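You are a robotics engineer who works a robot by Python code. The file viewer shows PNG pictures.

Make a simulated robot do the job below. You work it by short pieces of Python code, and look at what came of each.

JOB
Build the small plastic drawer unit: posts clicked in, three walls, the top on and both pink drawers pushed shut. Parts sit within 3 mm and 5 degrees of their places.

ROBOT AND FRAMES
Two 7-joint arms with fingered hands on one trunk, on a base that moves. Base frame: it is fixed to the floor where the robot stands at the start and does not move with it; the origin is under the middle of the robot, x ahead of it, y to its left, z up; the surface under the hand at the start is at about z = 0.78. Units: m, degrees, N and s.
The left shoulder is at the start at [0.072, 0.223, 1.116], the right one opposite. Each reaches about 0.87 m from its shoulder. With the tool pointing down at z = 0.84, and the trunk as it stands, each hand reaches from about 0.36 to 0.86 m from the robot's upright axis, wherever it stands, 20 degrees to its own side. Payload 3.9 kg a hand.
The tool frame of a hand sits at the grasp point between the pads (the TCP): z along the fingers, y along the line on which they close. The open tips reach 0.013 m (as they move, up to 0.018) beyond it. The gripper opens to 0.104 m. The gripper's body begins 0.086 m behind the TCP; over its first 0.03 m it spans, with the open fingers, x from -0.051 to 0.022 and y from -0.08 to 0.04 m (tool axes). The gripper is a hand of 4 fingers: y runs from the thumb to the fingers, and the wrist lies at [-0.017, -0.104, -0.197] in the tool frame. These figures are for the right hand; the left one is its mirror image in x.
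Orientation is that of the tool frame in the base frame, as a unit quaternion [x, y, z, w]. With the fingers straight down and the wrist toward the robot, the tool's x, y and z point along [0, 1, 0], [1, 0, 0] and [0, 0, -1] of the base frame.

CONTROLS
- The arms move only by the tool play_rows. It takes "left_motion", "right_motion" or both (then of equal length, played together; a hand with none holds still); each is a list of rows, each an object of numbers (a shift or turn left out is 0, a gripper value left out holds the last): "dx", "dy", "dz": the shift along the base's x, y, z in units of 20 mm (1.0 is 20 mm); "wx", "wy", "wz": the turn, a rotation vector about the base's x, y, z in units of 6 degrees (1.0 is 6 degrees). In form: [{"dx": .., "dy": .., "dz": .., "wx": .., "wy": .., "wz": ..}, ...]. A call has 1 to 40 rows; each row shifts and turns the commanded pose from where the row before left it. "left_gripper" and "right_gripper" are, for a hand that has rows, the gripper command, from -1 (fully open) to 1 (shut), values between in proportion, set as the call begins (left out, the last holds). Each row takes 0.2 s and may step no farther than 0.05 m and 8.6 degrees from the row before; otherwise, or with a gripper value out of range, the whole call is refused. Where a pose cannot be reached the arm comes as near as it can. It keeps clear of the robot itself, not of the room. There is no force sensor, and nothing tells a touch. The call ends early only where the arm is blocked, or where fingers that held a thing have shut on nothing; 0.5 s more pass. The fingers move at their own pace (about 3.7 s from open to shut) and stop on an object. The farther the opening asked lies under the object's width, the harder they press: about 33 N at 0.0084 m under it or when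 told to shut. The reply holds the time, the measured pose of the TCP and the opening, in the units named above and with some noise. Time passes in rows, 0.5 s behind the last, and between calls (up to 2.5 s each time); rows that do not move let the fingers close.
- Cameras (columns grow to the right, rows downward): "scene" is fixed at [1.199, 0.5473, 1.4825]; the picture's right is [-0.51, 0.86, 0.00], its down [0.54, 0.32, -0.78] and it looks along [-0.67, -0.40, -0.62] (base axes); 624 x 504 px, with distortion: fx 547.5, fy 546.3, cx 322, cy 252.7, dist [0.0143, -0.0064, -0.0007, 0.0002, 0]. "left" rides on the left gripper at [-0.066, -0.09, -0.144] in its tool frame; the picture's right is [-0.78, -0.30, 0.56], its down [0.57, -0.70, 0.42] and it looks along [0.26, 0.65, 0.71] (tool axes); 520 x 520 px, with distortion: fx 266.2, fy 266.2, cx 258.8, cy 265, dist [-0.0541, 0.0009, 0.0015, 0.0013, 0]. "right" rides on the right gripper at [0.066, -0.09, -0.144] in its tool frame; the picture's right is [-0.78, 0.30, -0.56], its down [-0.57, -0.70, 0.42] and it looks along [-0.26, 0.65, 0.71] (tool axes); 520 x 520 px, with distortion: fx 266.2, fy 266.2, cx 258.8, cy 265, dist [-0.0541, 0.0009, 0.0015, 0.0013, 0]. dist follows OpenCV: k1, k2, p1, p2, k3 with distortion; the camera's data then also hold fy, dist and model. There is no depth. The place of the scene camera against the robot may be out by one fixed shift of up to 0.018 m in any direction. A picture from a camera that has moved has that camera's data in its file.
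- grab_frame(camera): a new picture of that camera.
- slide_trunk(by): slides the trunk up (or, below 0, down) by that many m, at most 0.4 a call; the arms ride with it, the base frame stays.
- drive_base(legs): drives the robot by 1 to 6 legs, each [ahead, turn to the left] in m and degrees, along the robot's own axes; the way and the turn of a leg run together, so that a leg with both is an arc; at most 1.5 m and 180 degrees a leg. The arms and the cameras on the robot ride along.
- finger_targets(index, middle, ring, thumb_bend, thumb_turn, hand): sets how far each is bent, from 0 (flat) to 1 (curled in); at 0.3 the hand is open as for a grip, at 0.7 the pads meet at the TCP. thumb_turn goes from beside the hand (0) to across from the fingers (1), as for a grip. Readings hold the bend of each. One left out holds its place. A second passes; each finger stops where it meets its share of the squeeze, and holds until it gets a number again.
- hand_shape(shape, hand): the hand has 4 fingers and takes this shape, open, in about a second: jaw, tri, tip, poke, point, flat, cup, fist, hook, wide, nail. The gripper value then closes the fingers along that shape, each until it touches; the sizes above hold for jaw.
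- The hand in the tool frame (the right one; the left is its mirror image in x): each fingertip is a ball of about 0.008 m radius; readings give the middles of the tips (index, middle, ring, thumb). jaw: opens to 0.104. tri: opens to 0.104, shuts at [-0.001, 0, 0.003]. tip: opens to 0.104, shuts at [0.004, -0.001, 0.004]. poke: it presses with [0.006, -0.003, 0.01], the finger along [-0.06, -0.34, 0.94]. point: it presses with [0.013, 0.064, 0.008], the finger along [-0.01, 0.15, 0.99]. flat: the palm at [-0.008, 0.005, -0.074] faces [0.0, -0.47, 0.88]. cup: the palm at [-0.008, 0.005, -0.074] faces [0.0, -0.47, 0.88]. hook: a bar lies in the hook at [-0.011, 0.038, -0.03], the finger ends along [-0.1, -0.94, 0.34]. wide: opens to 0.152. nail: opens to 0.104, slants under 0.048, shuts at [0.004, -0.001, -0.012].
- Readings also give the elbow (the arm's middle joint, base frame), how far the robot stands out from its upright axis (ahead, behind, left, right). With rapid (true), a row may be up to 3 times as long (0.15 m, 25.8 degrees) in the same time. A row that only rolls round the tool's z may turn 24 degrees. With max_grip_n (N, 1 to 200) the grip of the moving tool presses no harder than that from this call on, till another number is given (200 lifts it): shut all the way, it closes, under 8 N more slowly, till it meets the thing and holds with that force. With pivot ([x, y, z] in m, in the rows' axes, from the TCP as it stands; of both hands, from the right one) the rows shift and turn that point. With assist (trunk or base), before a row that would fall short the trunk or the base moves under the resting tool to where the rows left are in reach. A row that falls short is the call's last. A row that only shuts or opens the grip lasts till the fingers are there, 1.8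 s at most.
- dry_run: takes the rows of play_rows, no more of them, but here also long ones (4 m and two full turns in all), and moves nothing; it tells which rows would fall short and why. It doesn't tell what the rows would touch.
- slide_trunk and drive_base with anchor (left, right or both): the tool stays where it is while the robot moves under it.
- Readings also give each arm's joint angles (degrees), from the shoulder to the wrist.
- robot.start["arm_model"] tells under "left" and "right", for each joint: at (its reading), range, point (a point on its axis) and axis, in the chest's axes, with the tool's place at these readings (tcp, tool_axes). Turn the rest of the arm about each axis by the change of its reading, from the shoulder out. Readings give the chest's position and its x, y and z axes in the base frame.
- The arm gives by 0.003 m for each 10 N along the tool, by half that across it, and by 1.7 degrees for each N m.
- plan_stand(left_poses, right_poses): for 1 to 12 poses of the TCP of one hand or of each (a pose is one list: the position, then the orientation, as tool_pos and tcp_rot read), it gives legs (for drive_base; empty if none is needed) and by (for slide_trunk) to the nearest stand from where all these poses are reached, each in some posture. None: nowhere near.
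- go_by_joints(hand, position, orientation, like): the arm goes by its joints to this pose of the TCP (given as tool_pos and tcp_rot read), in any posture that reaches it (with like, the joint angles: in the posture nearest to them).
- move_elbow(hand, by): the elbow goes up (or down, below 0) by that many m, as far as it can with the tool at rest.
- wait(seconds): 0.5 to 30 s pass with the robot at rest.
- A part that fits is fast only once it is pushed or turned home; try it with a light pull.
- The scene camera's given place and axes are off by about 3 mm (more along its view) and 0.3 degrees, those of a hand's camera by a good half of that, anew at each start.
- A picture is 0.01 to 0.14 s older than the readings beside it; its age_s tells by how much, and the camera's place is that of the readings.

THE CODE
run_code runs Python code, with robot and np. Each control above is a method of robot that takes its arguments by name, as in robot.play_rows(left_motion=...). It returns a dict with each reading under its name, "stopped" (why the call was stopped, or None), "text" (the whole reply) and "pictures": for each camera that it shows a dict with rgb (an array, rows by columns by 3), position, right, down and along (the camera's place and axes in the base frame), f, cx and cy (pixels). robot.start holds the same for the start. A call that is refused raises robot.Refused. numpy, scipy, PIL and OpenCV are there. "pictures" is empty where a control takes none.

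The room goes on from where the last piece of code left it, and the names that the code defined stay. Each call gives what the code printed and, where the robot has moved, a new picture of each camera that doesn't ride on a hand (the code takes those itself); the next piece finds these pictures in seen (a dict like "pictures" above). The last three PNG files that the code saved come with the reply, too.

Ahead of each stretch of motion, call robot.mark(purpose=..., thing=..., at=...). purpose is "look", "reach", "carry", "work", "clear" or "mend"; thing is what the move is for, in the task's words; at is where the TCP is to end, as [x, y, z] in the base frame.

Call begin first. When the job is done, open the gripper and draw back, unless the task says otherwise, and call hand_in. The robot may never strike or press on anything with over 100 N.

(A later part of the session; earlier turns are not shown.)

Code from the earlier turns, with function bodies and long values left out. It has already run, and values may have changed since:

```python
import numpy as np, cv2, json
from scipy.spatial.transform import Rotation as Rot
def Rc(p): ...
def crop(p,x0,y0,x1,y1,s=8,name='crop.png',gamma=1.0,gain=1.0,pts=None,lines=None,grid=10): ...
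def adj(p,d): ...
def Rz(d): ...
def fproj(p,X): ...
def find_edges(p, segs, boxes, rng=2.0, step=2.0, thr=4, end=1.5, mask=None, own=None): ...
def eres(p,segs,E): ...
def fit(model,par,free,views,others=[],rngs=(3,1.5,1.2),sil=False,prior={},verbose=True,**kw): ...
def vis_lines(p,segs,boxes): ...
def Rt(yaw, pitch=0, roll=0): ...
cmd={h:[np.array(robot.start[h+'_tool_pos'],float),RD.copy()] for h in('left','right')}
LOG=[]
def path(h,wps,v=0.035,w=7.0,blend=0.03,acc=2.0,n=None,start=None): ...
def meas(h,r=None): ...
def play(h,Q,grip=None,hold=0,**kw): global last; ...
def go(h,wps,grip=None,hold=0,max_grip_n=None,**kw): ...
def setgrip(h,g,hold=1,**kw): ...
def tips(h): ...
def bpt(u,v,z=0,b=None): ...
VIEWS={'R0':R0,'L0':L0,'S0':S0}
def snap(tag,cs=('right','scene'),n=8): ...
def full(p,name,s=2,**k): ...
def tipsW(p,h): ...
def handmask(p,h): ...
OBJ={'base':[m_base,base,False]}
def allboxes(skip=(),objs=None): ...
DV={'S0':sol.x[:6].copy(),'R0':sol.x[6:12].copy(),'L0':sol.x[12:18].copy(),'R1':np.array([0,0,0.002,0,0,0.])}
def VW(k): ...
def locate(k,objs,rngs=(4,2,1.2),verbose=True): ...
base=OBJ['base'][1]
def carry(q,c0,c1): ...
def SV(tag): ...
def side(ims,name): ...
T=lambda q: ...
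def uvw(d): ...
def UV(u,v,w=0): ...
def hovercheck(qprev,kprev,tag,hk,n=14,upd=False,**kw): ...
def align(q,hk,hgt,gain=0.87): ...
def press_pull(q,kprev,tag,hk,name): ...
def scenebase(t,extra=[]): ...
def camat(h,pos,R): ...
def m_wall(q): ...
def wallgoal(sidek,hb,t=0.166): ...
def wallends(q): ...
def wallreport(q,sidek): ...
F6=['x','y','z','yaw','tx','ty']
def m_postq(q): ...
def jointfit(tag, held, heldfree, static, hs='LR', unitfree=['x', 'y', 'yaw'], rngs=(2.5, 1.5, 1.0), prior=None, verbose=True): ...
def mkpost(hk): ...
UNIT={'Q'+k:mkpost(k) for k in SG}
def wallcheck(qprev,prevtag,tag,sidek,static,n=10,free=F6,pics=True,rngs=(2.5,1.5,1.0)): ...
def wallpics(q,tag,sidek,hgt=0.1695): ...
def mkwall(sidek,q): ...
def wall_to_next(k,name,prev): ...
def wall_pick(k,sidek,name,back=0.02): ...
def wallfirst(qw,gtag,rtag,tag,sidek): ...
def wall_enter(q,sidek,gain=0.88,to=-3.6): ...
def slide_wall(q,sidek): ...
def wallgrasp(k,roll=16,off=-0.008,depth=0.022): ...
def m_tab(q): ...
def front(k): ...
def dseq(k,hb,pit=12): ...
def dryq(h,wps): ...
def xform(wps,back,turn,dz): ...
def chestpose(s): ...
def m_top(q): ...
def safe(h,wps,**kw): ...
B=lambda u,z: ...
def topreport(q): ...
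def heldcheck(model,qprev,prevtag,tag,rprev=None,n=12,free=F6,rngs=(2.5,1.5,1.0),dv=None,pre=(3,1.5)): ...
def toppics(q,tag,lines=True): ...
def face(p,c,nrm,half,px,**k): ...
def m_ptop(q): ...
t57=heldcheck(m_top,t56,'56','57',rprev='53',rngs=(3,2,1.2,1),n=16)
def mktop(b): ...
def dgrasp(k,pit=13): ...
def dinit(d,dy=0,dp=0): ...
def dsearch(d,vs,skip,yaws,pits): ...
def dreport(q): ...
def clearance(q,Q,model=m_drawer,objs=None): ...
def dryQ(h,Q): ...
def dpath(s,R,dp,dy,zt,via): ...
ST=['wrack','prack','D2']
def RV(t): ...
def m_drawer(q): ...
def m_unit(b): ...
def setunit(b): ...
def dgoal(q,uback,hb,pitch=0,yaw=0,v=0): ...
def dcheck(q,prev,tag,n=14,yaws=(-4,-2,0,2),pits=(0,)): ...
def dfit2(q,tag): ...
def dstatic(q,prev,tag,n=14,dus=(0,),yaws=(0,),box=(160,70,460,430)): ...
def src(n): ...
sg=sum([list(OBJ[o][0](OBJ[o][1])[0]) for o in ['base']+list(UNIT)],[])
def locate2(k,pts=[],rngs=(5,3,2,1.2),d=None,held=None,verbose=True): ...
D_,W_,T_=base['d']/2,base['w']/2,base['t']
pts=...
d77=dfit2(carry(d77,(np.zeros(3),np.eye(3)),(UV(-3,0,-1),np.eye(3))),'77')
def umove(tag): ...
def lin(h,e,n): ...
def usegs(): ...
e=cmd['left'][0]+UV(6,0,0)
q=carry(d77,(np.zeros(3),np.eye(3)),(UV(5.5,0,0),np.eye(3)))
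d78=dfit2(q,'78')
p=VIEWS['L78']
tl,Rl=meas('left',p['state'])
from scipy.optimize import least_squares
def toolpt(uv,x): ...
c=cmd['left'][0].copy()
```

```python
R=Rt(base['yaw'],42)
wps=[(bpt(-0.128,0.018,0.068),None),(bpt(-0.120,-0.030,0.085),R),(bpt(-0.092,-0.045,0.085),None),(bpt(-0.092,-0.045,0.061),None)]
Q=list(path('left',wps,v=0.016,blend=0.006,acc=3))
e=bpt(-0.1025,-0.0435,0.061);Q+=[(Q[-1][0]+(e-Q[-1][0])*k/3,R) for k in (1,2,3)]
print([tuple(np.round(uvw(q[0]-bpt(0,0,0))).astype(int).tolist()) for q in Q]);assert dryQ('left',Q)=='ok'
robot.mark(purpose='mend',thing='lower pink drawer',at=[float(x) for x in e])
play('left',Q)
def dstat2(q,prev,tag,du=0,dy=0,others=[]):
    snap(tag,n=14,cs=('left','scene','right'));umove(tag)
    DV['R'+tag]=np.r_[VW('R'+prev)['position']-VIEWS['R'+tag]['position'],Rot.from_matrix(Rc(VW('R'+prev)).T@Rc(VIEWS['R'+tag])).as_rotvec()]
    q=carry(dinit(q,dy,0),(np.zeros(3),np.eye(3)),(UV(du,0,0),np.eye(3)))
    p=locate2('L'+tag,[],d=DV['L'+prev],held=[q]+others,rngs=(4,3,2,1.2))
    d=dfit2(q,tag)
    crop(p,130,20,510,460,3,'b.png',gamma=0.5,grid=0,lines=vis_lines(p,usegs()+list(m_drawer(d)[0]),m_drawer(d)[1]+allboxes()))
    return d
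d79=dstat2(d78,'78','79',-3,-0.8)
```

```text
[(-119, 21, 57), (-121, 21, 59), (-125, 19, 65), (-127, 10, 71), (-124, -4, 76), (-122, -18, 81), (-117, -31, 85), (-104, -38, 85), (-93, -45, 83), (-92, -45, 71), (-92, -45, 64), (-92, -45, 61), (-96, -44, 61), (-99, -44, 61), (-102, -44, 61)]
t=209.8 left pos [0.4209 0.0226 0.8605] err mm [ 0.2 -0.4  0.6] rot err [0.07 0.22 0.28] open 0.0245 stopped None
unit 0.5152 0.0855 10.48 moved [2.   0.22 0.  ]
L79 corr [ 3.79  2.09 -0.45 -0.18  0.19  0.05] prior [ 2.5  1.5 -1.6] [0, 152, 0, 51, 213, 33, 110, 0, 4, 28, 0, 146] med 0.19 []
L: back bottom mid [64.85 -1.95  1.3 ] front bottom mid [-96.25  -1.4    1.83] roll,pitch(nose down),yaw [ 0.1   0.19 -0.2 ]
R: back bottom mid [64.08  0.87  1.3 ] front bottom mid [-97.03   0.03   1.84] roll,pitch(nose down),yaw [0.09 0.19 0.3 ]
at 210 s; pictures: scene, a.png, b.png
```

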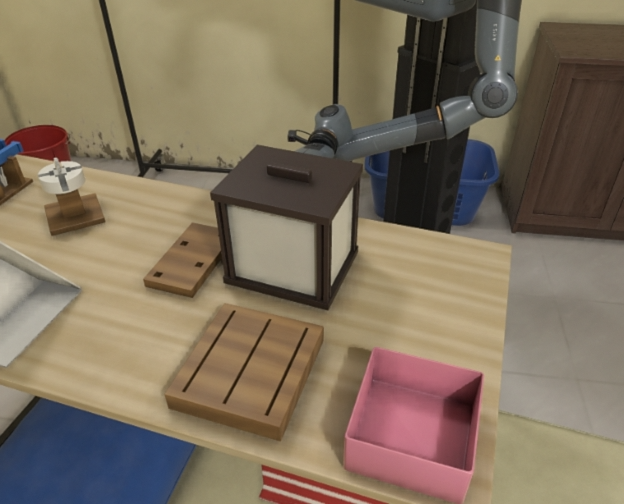

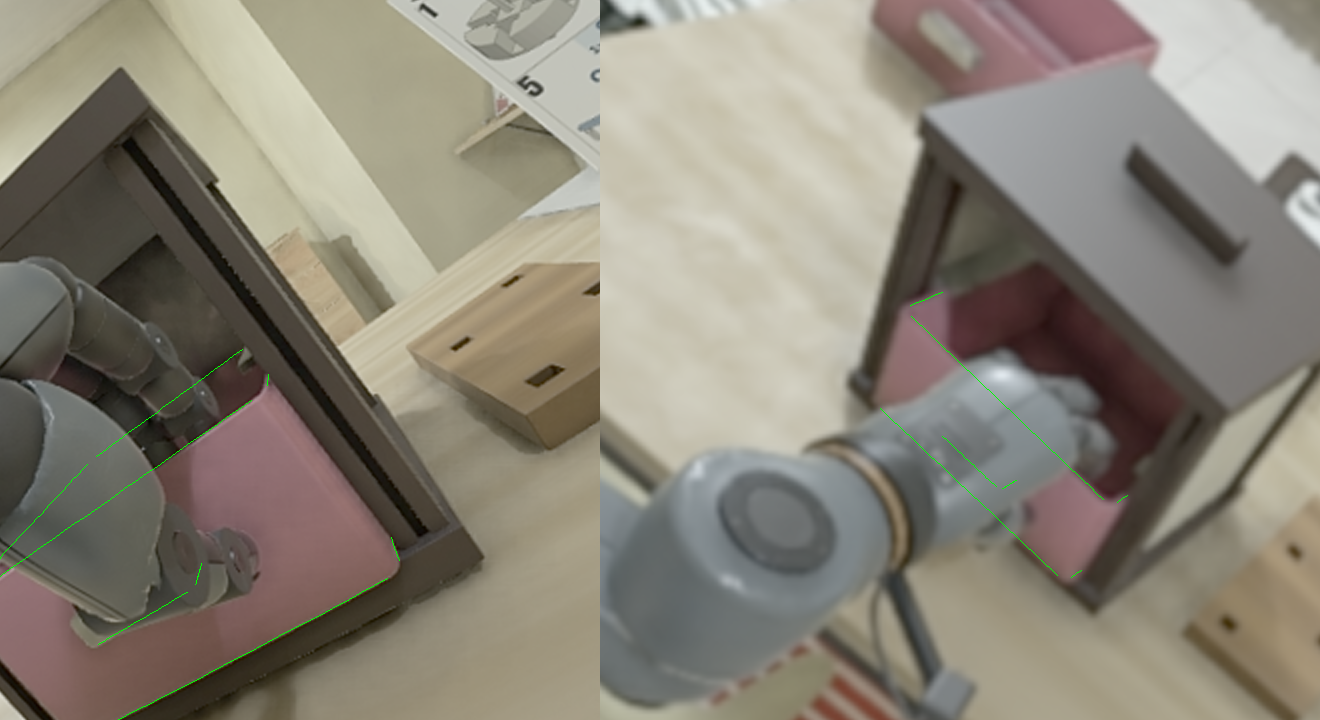

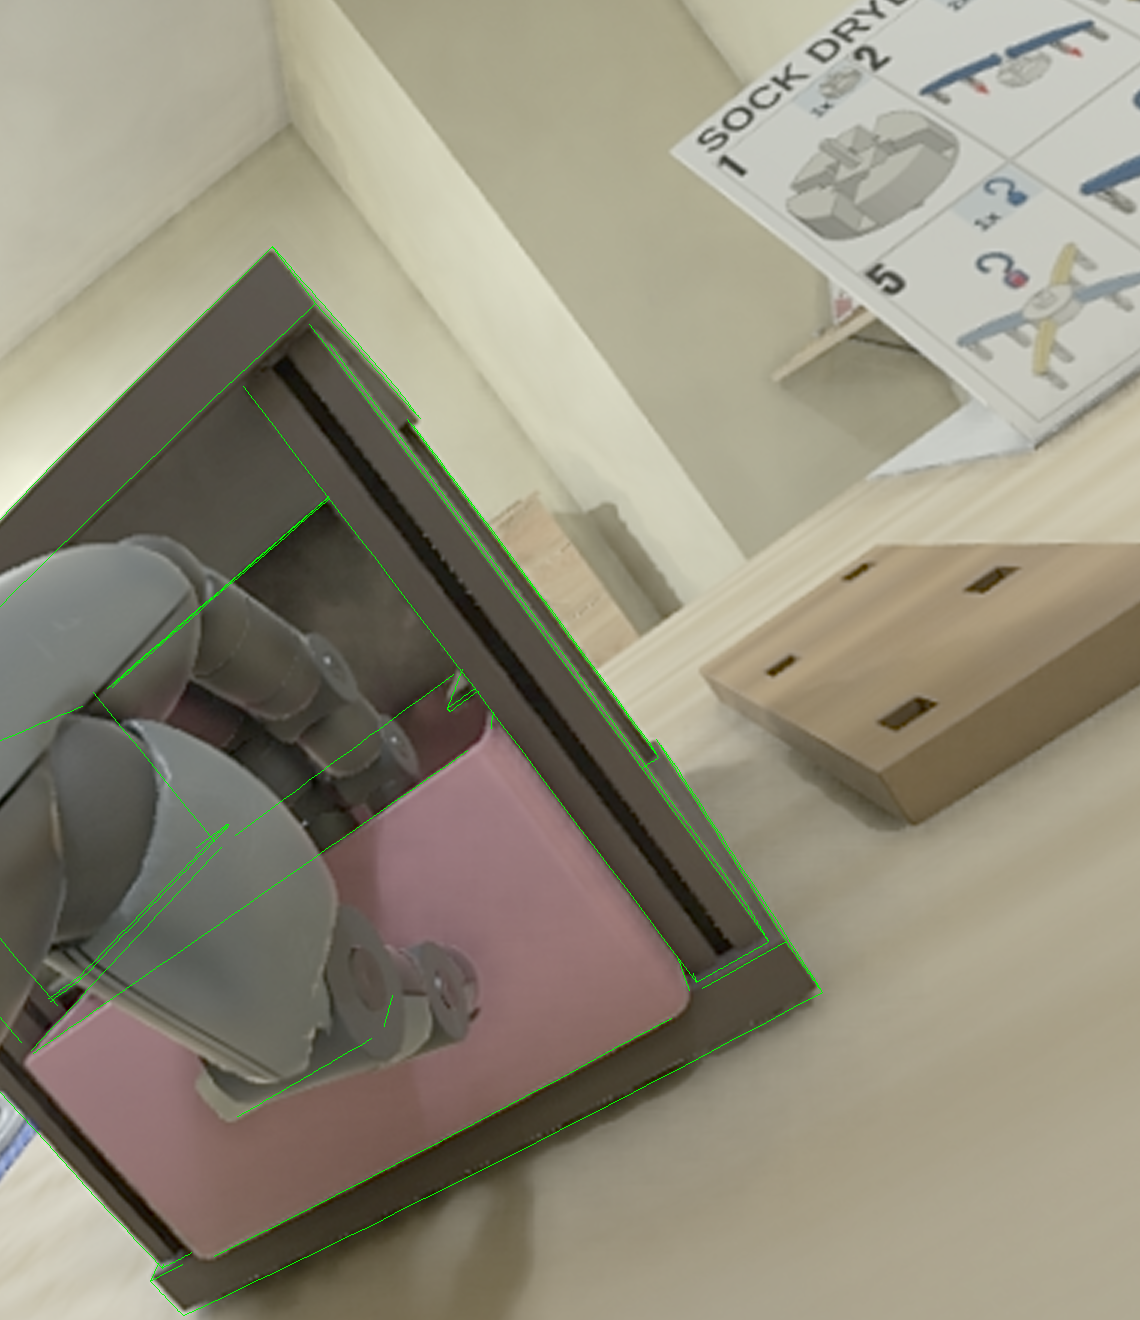

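```python
R=Rt(base['yaw'],45)
c=cmd['left'][0];print(uvw(c-bpt(0,0,0)))
wps=[(bpt(-0.100,-0.044,0.070),None),(bpt(-0.099,-0.042,0.086),R),(bpt(-0.099,-0.011,0.086),None),(bpt(-0.095,-0.010,0.086),None)]
Q=list(path('left',wps,v=0.016,blend=0.005,acc=3))
e=bpt(-0.0812,-0.009,0.086);s=Q[-1][0];Q+=[(s+(e-s)*k,R) for k in (0.22,0.44,0.66,0.86,1,1)]
Q+=[(e+UV(-k,0,0),R) for k in (4,12)]
print([tuple(np.round(uvw(q[0]-bpt(0,0,0))).astype(int).tolist()) for q in Q]);assert dryQ('left',Q)=='ok'
robot.mark(purpose='work',thing='lower pink drawer',at=[float(x) for x in e])
play('left',Q)
d80=dstat2(d79,'79','80',9,0)
```

```text
[-104.26  -44.28   61.  ]
[(-104, -44, 61), (-103, -44, 63), (-100, -44, 70), (-99, -42, 83), (-99, -30, 86), (-99, -17, 86), (-97, -11, 86), (-95, -10, 86), (-92, -10, 86), (-89, -10, 86), (-86, -9, 86), (-83, -9, 86), (-81, -9, 86), (-81, -9, 86), (-85, -9, 86), (-93, -9, 86)]
t=213.3 left pos [0.4254 0.0611 0.8843] err mm [ 0.2  1.4 -0.6] rot err [-0.02  0.07  0.15] open 0.0245 stopped None
unit 0.5152 0.0854 10.45 moved [-0.   -0.01  0.  ]
L80 corr [ 3.03  1.22 -1.09 -0.25  0.05  0.3 ] prior [ 2.6  1.5 -1.4] [0, 121, 0, 22, 242, 51, 7, 0, 24, 60, 0, 97] med 0.21 []
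L: back bottom mid [75.33 -1.25  2.33] front bottom mid [-85.78  -0.77   1.69] roll,pitch(nose down),yaw [-0.08 -0.23 -0.17]
R: back bottom mid [71.33 -3.19 -0.82] front bottom mid [-89.67  -0.9    4.93] roll,pitch(nose down),yaw [ 0.32  2.04 -0.82]
at 213 s; pictures: scene, a.png, b.png
```

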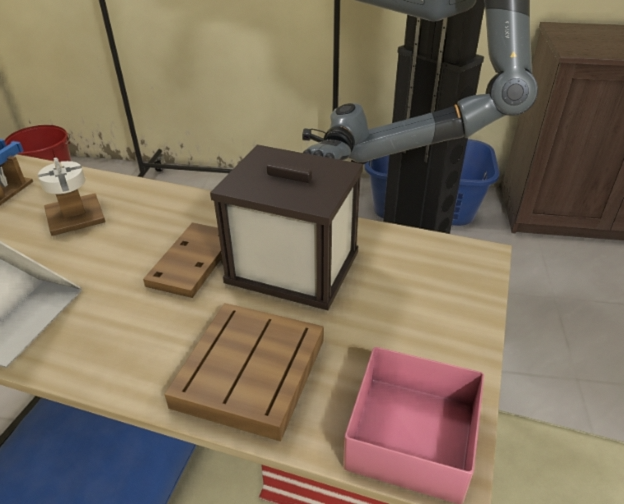

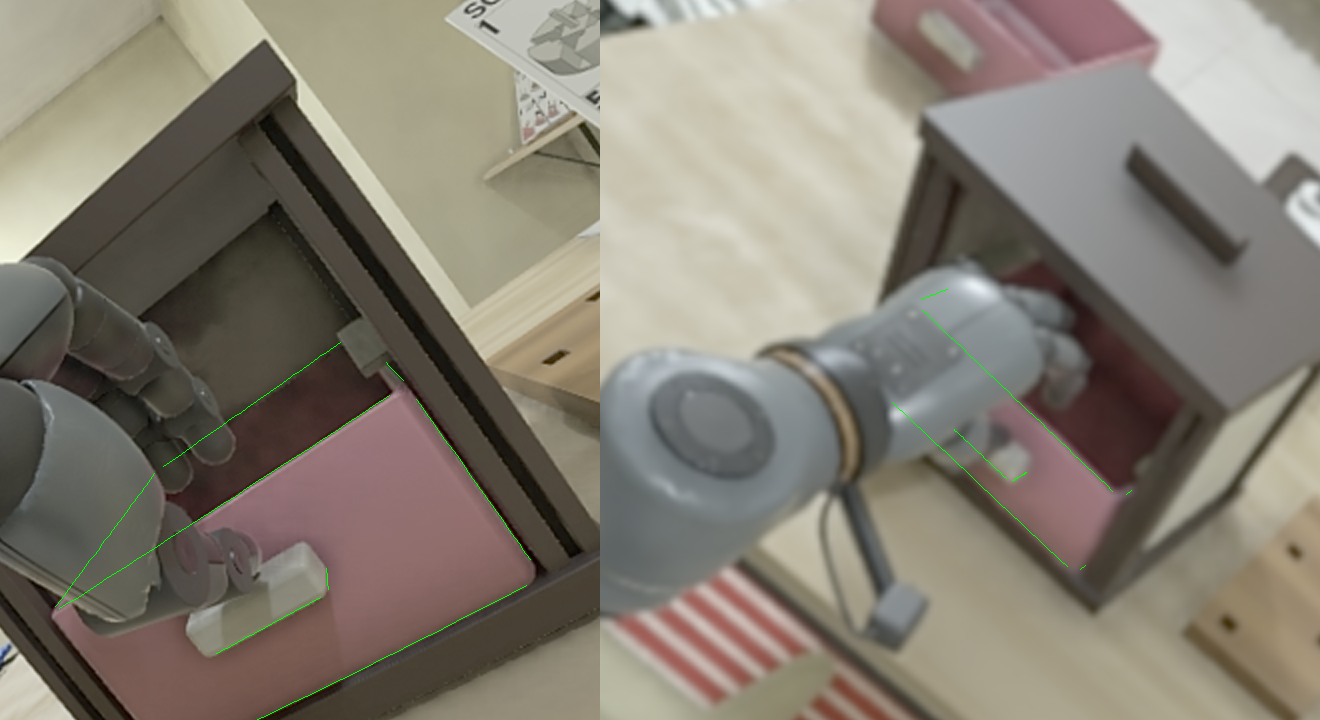

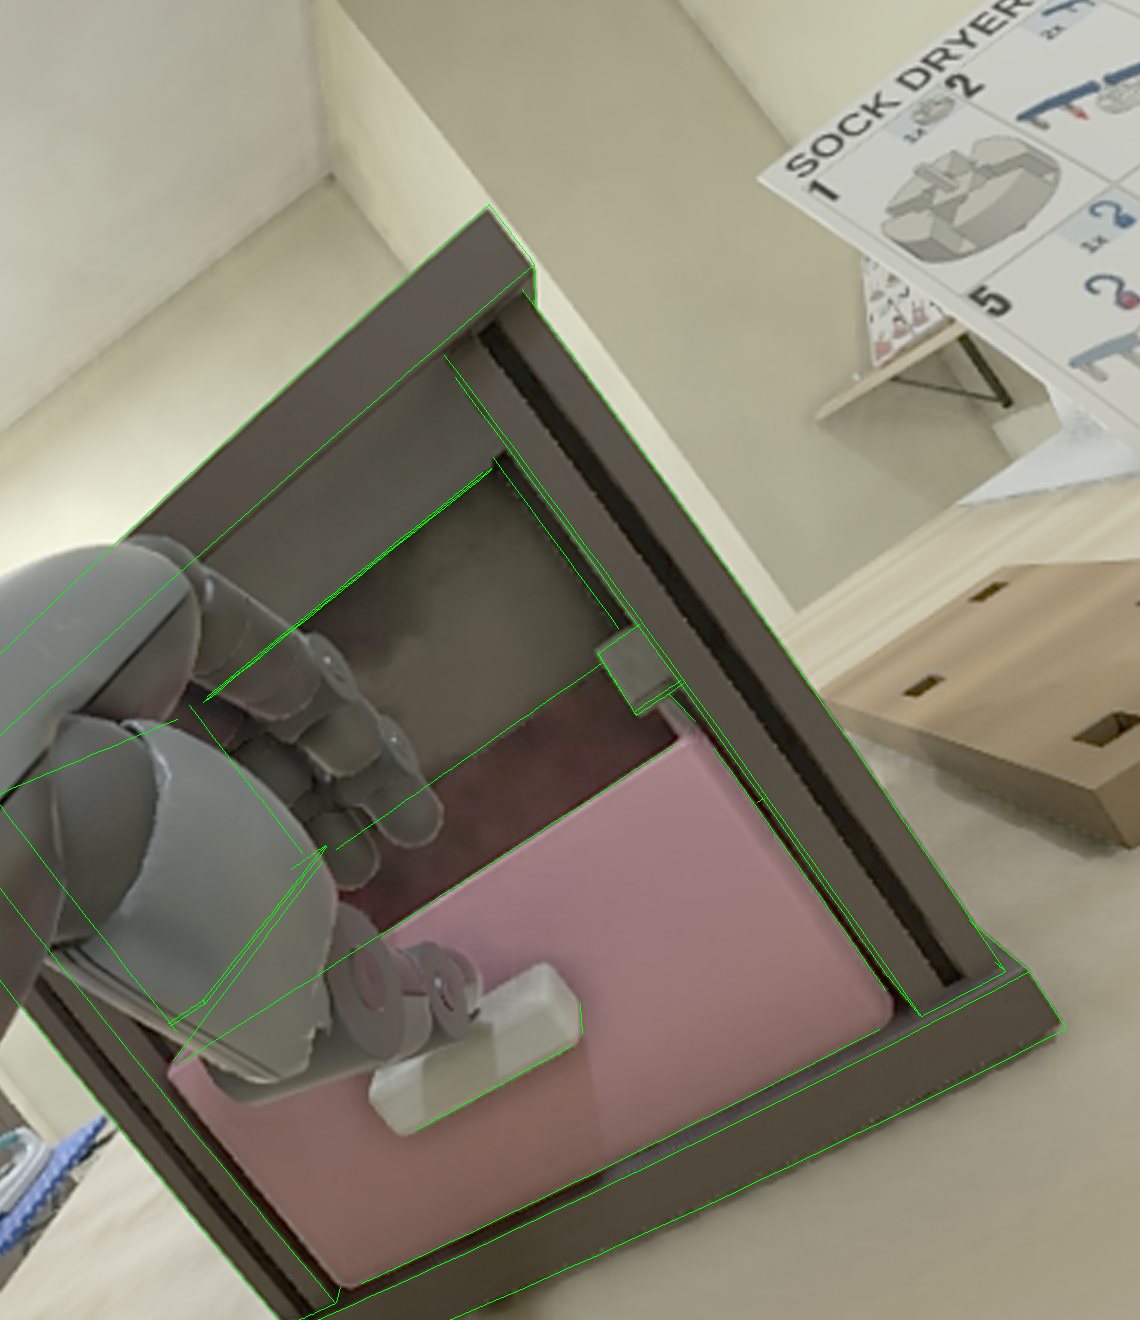

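```python
q0=OBJ['D2'][1];print(OBJ['D2'][0].__name__,{k:(round(float(v),4) if not isinstance(v,str) else v) for k,v in q0.items()})
q=fit(OBJ['D2'][0],q0,['x','y','yaw'],[SV('80')],[],sil=True,rngs=(4,2,1.2))
print([k for k in LOG[-1][3]])
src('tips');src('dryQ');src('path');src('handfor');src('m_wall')
for h,P_,R_,r in LOG[-22:]:
    if h!='left':continue
    ft=[v for k,v in r.items() if 'tip' in k and 'left' in k][0];ft=np.array(ft)*1e3
    yaw=np.degrees(np.arctan2(-R_[0,0],R_[1,0]));pit=np.degrees(np.arctan2(R_[2,1],-R_[2,2]))
    print(round(r.get('time',r.get('time_s',0)),1),np.round(P_,4),round(yaw,1),round(pit,1),ft[[0,1,3]].round(1).tolist())
for k in range(61,75):
    if f'd{k}' in globals():
        d=globals()[f'd{k}'];print(k,round(d['yaw'],2),round(d['tx'],2),round(d['ty'],2), np.round(VIEWS[f'L{k}']['cmd'][0],4) if f'L{k}' in VIEWS else '')
```

```text
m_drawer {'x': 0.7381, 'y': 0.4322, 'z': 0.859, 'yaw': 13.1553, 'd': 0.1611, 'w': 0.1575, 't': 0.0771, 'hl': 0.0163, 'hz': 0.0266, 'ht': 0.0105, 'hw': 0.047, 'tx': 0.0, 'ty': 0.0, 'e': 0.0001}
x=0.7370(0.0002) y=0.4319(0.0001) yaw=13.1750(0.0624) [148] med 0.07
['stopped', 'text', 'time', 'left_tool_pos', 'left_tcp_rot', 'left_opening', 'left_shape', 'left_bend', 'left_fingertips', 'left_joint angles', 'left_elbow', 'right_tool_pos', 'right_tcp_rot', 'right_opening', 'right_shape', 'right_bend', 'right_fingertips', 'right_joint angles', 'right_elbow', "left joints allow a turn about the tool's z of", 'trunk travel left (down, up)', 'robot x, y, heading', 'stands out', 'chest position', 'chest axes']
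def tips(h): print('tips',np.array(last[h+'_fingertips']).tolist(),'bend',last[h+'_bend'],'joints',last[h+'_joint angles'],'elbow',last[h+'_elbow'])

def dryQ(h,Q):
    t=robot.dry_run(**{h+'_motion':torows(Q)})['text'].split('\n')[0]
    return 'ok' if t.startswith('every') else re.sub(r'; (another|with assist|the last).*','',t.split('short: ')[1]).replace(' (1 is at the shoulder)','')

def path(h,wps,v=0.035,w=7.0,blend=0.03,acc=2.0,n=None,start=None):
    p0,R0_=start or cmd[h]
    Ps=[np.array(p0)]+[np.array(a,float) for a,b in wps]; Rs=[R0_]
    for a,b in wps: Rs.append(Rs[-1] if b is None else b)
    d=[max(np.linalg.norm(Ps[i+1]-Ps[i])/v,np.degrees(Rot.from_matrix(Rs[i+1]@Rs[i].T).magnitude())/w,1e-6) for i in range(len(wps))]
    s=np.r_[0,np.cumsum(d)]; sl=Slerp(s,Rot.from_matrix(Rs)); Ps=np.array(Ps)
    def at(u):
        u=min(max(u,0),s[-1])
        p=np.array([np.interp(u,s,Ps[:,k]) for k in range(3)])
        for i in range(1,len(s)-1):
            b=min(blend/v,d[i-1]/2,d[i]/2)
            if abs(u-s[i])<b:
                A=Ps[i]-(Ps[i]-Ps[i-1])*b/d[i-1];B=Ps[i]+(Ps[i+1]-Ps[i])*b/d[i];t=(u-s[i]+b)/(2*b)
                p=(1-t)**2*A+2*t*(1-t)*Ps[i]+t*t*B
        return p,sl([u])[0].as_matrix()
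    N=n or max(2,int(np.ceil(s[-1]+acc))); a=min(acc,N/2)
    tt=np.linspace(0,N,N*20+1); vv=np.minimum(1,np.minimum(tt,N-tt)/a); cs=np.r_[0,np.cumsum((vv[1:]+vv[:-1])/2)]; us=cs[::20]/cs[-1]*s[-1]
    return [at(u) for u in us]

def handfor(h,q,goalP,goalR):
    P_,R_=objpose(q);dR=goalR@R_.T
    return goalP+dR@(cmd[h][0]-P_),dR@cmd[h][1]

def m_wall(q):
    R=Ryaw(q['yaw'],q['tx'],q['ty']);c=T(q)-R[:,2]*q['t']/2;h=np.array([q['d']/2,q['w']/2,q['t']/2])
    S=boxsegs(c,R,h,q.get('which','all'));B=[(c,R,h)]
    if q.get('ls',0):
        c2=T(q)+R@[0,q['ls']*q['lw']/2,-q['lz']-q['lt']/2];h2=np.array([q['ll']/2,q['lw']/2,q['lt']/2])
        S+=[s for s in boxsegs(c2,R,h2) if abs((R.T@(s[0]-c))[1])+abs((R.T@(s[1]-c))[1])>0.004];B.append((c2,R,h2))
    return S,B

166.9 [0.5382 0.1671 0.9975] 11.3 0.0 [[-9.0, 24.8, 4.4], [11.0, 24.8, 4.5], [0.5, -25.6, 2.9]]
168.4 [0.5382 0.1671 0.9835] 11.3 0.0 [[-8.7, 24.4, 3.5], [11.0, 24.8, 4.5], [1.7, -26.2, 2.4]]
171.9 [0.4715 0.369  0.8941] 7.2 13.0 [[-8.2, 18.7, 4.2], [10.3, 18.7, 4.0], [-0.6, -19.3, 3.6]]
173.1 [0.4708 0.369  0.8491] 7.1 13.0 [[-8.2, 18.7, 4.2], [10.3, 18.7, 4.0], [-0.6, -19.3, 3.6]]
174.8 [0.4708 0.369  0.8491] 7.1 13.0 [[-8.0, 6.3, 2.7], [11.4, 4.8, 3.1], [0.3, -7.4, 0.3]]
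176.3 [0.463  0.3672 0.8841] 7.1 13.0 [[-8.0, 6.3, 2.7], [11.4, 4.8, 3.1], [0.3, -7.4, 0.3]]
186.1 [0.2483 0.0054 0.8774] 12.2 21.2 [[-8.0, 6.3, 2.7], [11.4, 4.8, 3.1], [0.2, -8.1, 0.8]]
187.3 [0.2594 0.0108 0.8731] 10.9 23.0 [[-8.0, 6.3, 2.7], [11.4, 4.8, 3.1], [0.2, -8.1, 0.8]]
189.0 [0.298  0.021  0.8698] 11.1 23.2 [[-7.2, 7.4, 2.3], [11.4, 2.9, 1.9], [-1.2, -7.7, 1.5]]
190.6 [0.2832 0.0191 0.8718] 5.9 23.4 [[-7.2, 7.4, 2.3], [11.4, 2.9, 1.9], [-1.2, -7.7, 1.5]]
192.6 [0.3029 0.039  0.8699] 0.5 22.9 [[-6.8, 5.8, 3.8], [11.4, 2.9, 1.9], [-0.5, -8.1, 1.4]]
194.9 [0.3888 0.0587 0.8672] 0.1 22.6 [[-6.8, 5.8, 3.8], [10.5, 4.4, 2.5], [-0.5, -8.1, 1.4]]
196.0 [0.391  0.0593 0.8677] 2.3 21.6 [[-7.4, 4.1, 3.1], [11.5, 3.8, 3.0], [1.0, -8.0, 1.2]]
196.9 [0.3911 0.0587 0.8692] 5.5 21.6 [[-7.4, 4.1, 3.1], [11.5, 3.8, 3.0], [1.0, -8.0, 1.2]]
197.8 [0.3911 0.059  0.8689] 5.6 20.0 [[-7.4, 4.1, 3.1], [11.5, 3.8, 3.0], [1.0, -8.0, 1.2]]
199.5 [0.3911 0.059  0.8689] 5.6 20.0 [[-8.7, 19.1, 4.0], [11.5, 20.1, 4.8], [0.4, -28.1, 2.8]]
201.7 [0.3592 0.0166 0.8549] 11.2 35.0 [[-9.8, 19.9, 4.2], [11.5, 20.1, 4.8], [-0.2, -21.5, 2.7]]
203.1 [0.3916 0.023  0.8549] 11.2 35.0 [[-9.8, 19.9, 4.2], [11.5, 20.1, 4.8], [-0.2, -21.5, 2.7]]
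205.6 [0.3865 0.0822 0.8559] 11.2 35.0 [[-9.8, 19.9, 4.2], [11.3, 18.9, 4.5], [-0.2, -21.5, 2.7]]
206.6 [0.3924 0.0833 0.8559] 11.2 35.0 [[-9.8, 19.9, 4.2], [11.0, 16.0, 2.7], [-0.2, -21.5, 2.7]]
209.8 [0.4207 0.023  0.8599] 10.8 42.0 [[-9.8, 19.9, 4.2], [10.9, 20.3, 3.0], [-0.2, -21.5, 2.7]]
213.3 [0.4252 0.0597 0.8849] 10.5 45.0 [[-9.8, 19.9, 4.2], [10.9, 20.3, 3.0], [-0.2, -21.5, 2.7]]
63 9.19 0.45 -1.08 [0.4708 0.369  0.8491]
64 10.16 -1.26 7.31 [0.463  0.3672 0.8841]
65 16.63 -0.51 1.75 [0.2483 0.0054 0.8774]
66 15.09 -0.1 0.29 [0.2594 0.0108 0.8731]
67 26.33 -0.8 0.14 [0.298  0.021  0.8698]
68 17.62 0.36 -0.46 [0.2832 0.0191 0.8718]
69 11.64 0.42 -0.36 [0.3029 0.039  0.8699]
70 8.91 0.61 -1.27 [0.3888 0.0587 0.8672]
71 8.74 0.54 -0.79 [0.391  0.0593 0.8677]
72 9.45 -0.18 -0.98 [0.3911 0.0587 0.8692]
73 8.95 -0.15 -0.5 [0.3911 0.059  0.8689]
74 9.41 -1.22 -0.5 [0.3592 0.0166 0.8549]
at 213 s; pictures: none, as the robot has not moved
```

```python
OBJ['D2'][1].update(x=0.7378,y=0.4321)
q=OBJ['D2'][1]
G=T(q)+Rz(q['yaw'])@[-q['d']/2+0.0005,-0.001,-0.010];RG=Rt(q['yaw']-4,13)
print(G,uvw(G-bpt(0,0,0)))
wps=[(bpt(-0.155,0.0,0.092),None),(bpt(-0.160,0.215,0.11),Rt(10,25)),(G+[0,0,0.058],RG),(G+[0,0,0.028],None)]
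Q=path('left',wps,v=0.038,blend=0.05,acc=3)
print([tuple(np.round(uvw(q[0]-bpt(0,0,0))).astype(int).tolist()) for q in Q]);print(dryQ('left',list(Q)+[(G,RG)]))
```

```text
[0.6601 0.4129 0.849 ] [201.88 295.76  50.08]
[(-93, -9, 86), (-99, -8, 87), (-118, -5, 88), (-144, 3, 91), (-156, 31, 95), (-157, 69, 98), (-157, 107, 101), (-158, 144, 104), (-158, 181, 107), (-145, 208, 109), (-118, 224, 110), (-82, 232, 110), (-45, 241, 109), (-8, 249, 109), (29, 257, 109), (65, 265, 109), (102, 274, 109), (139, 282, 108), (176, 290, 108), (200, 295, 102), (202, 296, 84), (202, 296, 78)]
ok
at 213 s; pictures: scene
```

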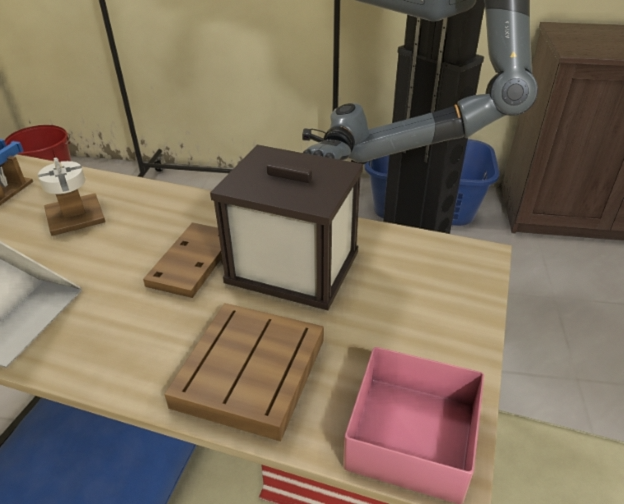

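```python
robot.mark(purpose='reach',thing='upper pink drawer',at=[float(x) for x in G])
play('left',Q)
snap('81',n=10,cs=('left','scene','right'));umove('81')
DV['L81']=DV['L61'].copy();p=VW('L81');p['mask']=VIEWS['L81']['mask']=handmask(VIEWS['L81'],'left')
q81=fit(m_drawer,{**OBJ['D2'][1],'cam':'L'},['x','y','z','yaw'],[p],[],rngs=(5,3,2,1.2),thr=2)
full(p,'a.png',gamma=0.7,grid=0,lines=vis_lines(p,m_drawer(OBJ['D2'][1])[0],m_drawer(OBJ['D2'][1])[1]))
ps=VW('S81');crop(ps,330,270,520,504,5,'b.png',grid=0,pts=fproj(ps,list(tipsW(VIEWS['L81'],'left'))),lines=vis_lines(ps,m_drawer(OBJ['D2'][1])[0],m_drawer(OBJ['D2'][1])[1]))
DV['R81']=np.r_[VW('R80')['position']-VIEWS['R81']['position'],Rot.from_matrix(Rc(VW('R80')).T@Rc(VIEWS['R81'])).as_rotvec()]
crop(VW('R81'),105,75,265,235,6,'c.png',gamma=0.6,grid=0)
```

```text
t=218.0 left pos [0.6622 0.4153 0.8763] err mm [ 2.1  2.4 -0.7] rot err [-0.01  0.21  0.07] open 0.0245 stopped None
unit 0.515 0.0854 10.5 moved [-0.14 -0.02  0.  ]
x=0.7402(0.0001) y=0.4316(0.0001) z=0.8568(0.0001) yaw=13.0852(0.0467) [257] med 0.1
at 218 s; pictures: scene, a.png, b.png, c.png
```

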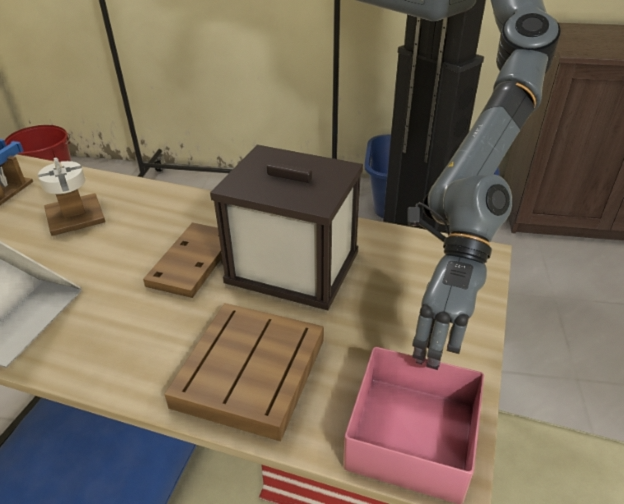

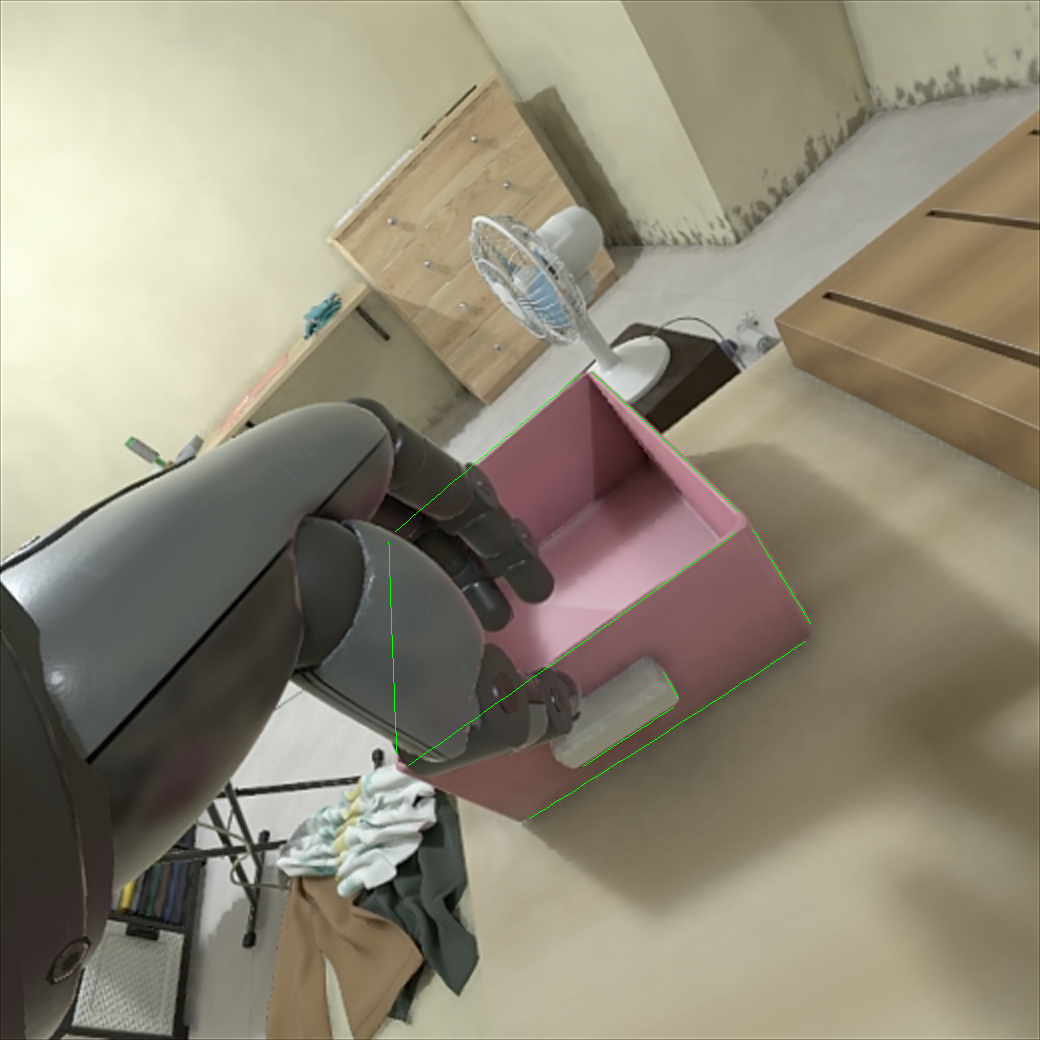

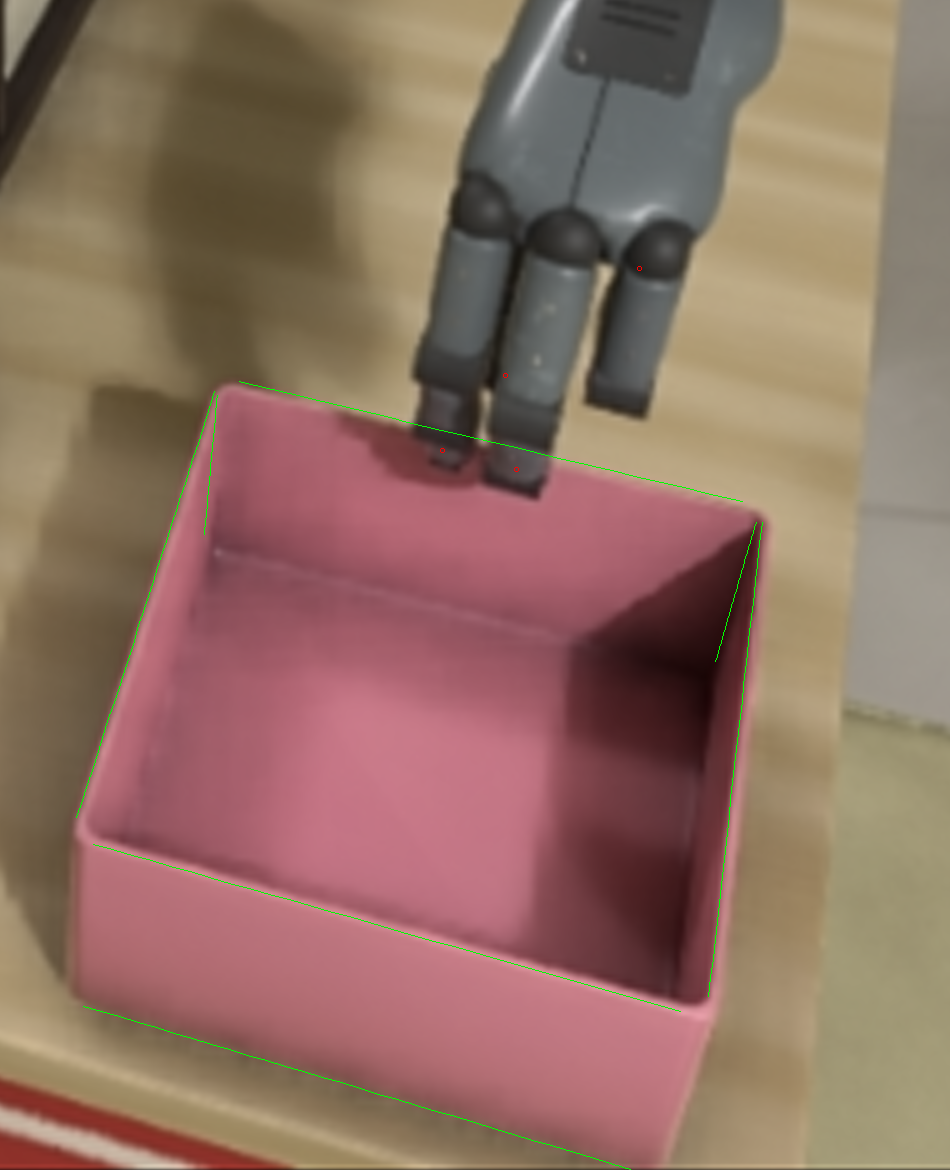

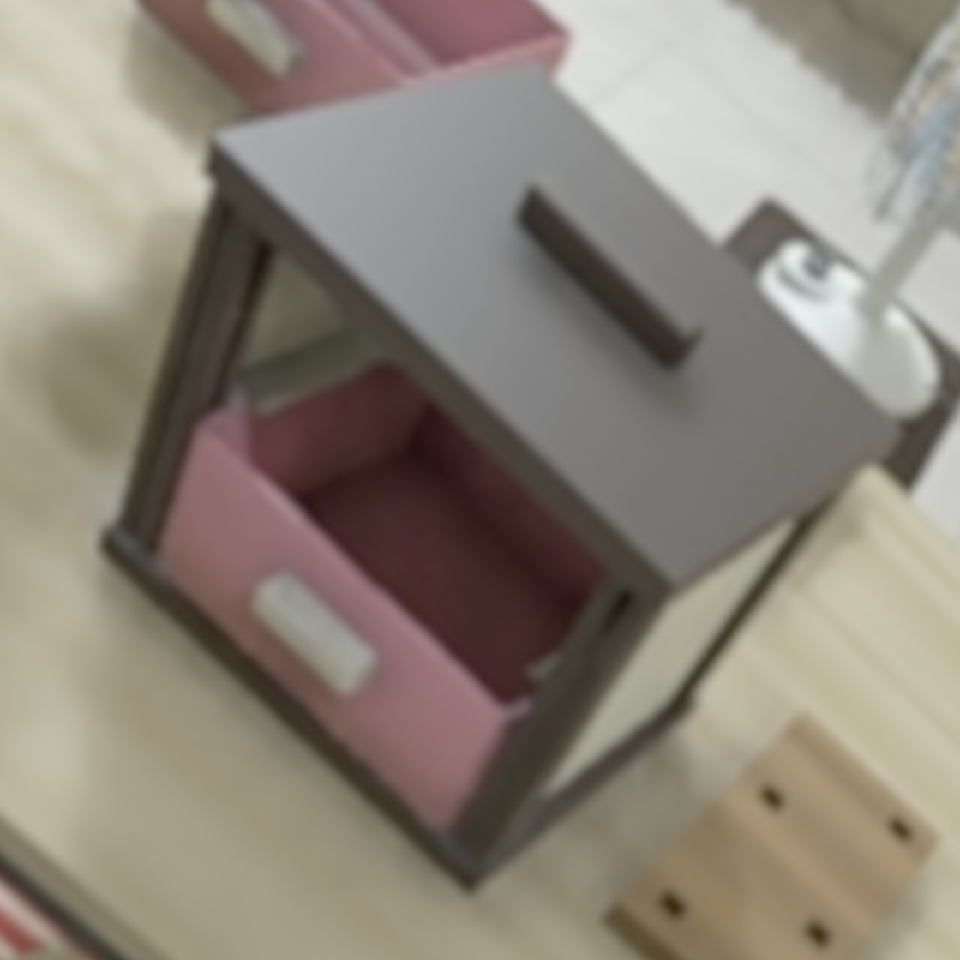

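```python
G=G+[0.0012,-0.0016,-0.0008]
go('left',[(G,RG)],v=0.012,acc=2)
setgrip('left',1);tips('left')
snap('82',n=10,cs=('left','scene'))
DV['L82']=DV['L61'].copy();VIEWS['L82']['mask']=handmask(VIEWS['L82'],'left');p=VW('L82')
d82=fit(m_drawer,q81,F6,[p],[],rngs=(8,5,3,2,1.2),thr=2)
qs=fit(m_drawer,OBJ['D2'][1],['x','y','yaw'],[SV('82')],[],sil=True,rngs=(6,4,2,1.2))
full(p,'a.png',gamma=0.7,grid=0,lines=vis_lines(p,m_drawer(d82)[0],m_drawer(d82)[1]))
```

```text
t=219.9 left pos [0.6624 0.4111 0.8474] err mm [ 1.1 -0.2 -0.8] rot err [-0.01  0.21  0.07] open 0.0244 stopped None
t=221.4 left pos [0.6617 0.4115 0.8461] err mm [ 0.4  0.2 -2.1] rot err [-0.09  0.29  0.06] open 0.0039 stopped None
tips [[-0.0078, 0.0087, 0.0025], [0.0107, 0.0068, 0.0038], [0.0301, -0.0068, -0.0591], [0.0006, -0.0046, 0.0001]] bend [0.7, 0.7, 0.98, 0.69, 1.0] joints [43.8, 47.9, -58.4, 30.6, 53.0, -15.1, 37.8] elbow [0.1983, 0.3305, 1.1498]
x=0.7410(0.0002) y=0.4339(0.0001) z=0.8560(0.0002) yaw=13.4909(0.0661) tx=-0.1522(0.1065) ty=0.1190(0.0600) [216] med 0.07
x=0.7373(0.0002) y=0.4335(0.0001) yaw=13.6726(0.0623) [155] med 0.09
at 221 s; pictures: scene, a.png
```

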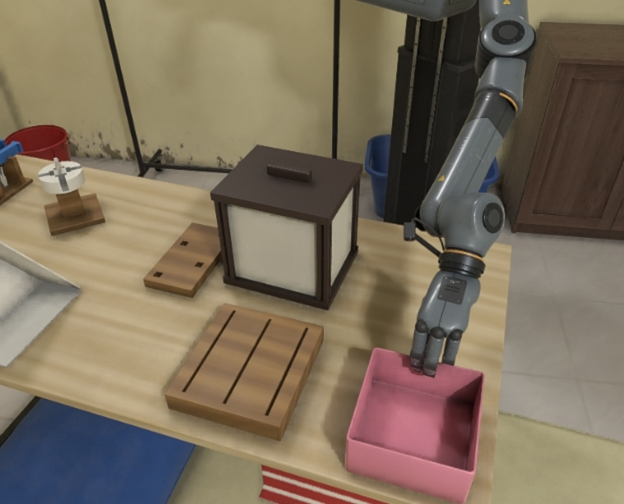

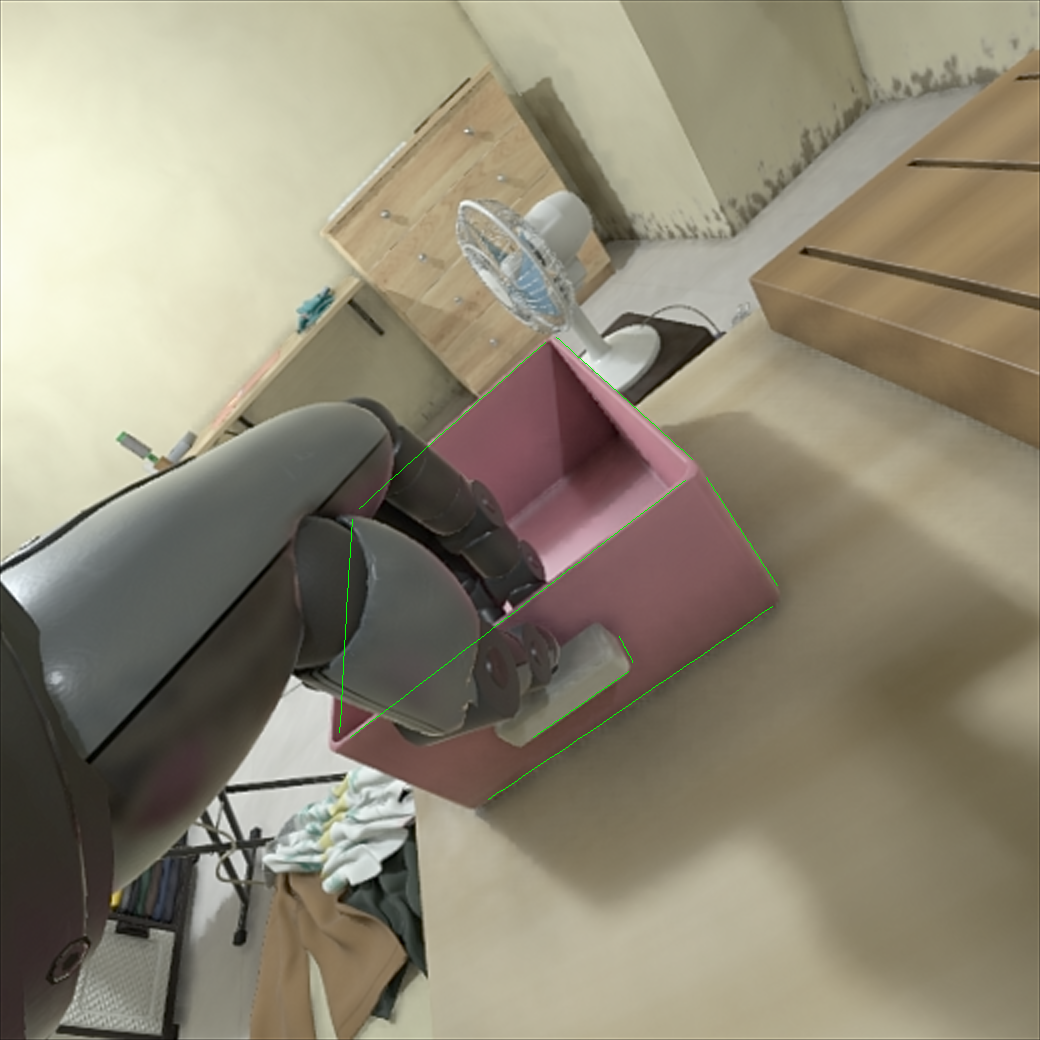

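```python
p=VW('L81')
side([crop(p,350,235,420,335,9,None,gamma=0.6,grid=10),crop(p,185,360,285,460,9,None,gamma=0.6,grid=10)],'a.png')
side([crop(p,270,170,350,250,10,None,gamma=0.6,grid=10),crop(VW('L82'),150,335,260,415,10,None,gamma=0.6,grid=10)],'b.png')
p=VW('L80')
side([crop(p,320,215,400,295,10,None,gamma=0.45,grid=10),crop(p,390,320,490,400,10,None,gamma=0.45,grid=10)],'c.png')
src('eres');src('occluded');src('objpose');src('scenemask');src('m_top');print(t57)
```

```text
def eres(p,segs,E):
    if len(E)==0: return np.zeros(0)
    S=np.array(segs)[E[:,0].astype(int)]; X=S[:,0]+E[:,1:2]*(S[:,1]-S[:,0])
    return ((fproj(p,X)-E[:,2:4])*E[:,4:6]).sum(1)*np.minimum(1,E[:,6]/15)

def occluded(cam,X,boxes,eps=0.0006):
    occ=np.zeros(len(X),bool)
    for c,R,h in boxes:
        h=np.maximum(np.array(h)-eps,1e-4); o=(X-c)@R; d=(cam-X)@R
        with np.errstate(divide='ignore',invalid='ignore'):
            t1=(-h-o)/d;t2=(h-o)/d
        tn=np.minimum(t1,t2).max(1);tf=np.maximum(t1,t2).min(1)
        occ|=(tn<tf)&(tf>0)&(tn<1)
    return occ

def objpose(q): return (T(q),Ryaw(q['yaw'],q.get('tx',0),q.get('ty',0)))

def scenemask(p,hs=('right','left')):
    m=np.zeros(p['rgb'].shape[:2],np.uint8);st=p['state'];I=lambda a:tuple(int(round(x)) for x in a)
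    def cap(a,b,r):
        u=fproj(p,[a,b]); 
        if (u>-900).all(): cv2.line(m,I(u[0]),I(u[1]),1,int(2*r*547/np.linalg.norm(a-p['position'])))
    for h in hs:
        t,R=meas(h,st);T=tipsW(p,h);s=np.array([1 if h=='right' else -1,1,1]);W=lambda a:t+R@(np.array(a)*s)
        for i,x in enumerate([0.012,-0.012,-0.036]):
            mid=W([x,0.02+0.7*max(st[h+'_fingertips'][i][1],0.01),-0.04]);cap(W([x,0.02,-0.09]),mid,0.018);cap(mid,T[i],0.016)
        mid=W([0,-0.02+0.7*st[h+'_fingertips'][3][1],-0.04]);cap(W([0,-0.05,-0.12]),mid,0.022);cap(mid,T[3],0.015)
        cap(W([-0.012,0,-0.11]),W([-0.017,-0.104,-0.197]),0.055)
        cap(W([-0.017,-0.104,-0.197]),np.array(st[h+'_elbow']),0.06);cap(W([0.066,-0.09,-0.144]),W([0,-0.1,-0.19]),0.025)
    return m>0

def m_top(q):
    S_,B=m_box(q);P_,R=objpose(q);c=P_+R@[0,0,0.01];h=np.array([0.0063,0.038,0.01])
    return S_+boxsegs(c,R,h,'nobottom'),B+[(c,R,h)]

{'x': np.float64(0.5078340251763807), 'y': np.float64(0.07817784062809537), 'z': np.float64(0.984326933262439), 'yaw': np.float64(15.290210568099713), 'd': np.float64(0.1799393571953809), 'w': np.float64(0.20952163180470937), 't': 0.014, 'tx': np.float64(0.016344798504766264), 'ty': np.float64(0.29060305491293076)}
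at 221 s; pictures: a.png, b.png, c.png
```

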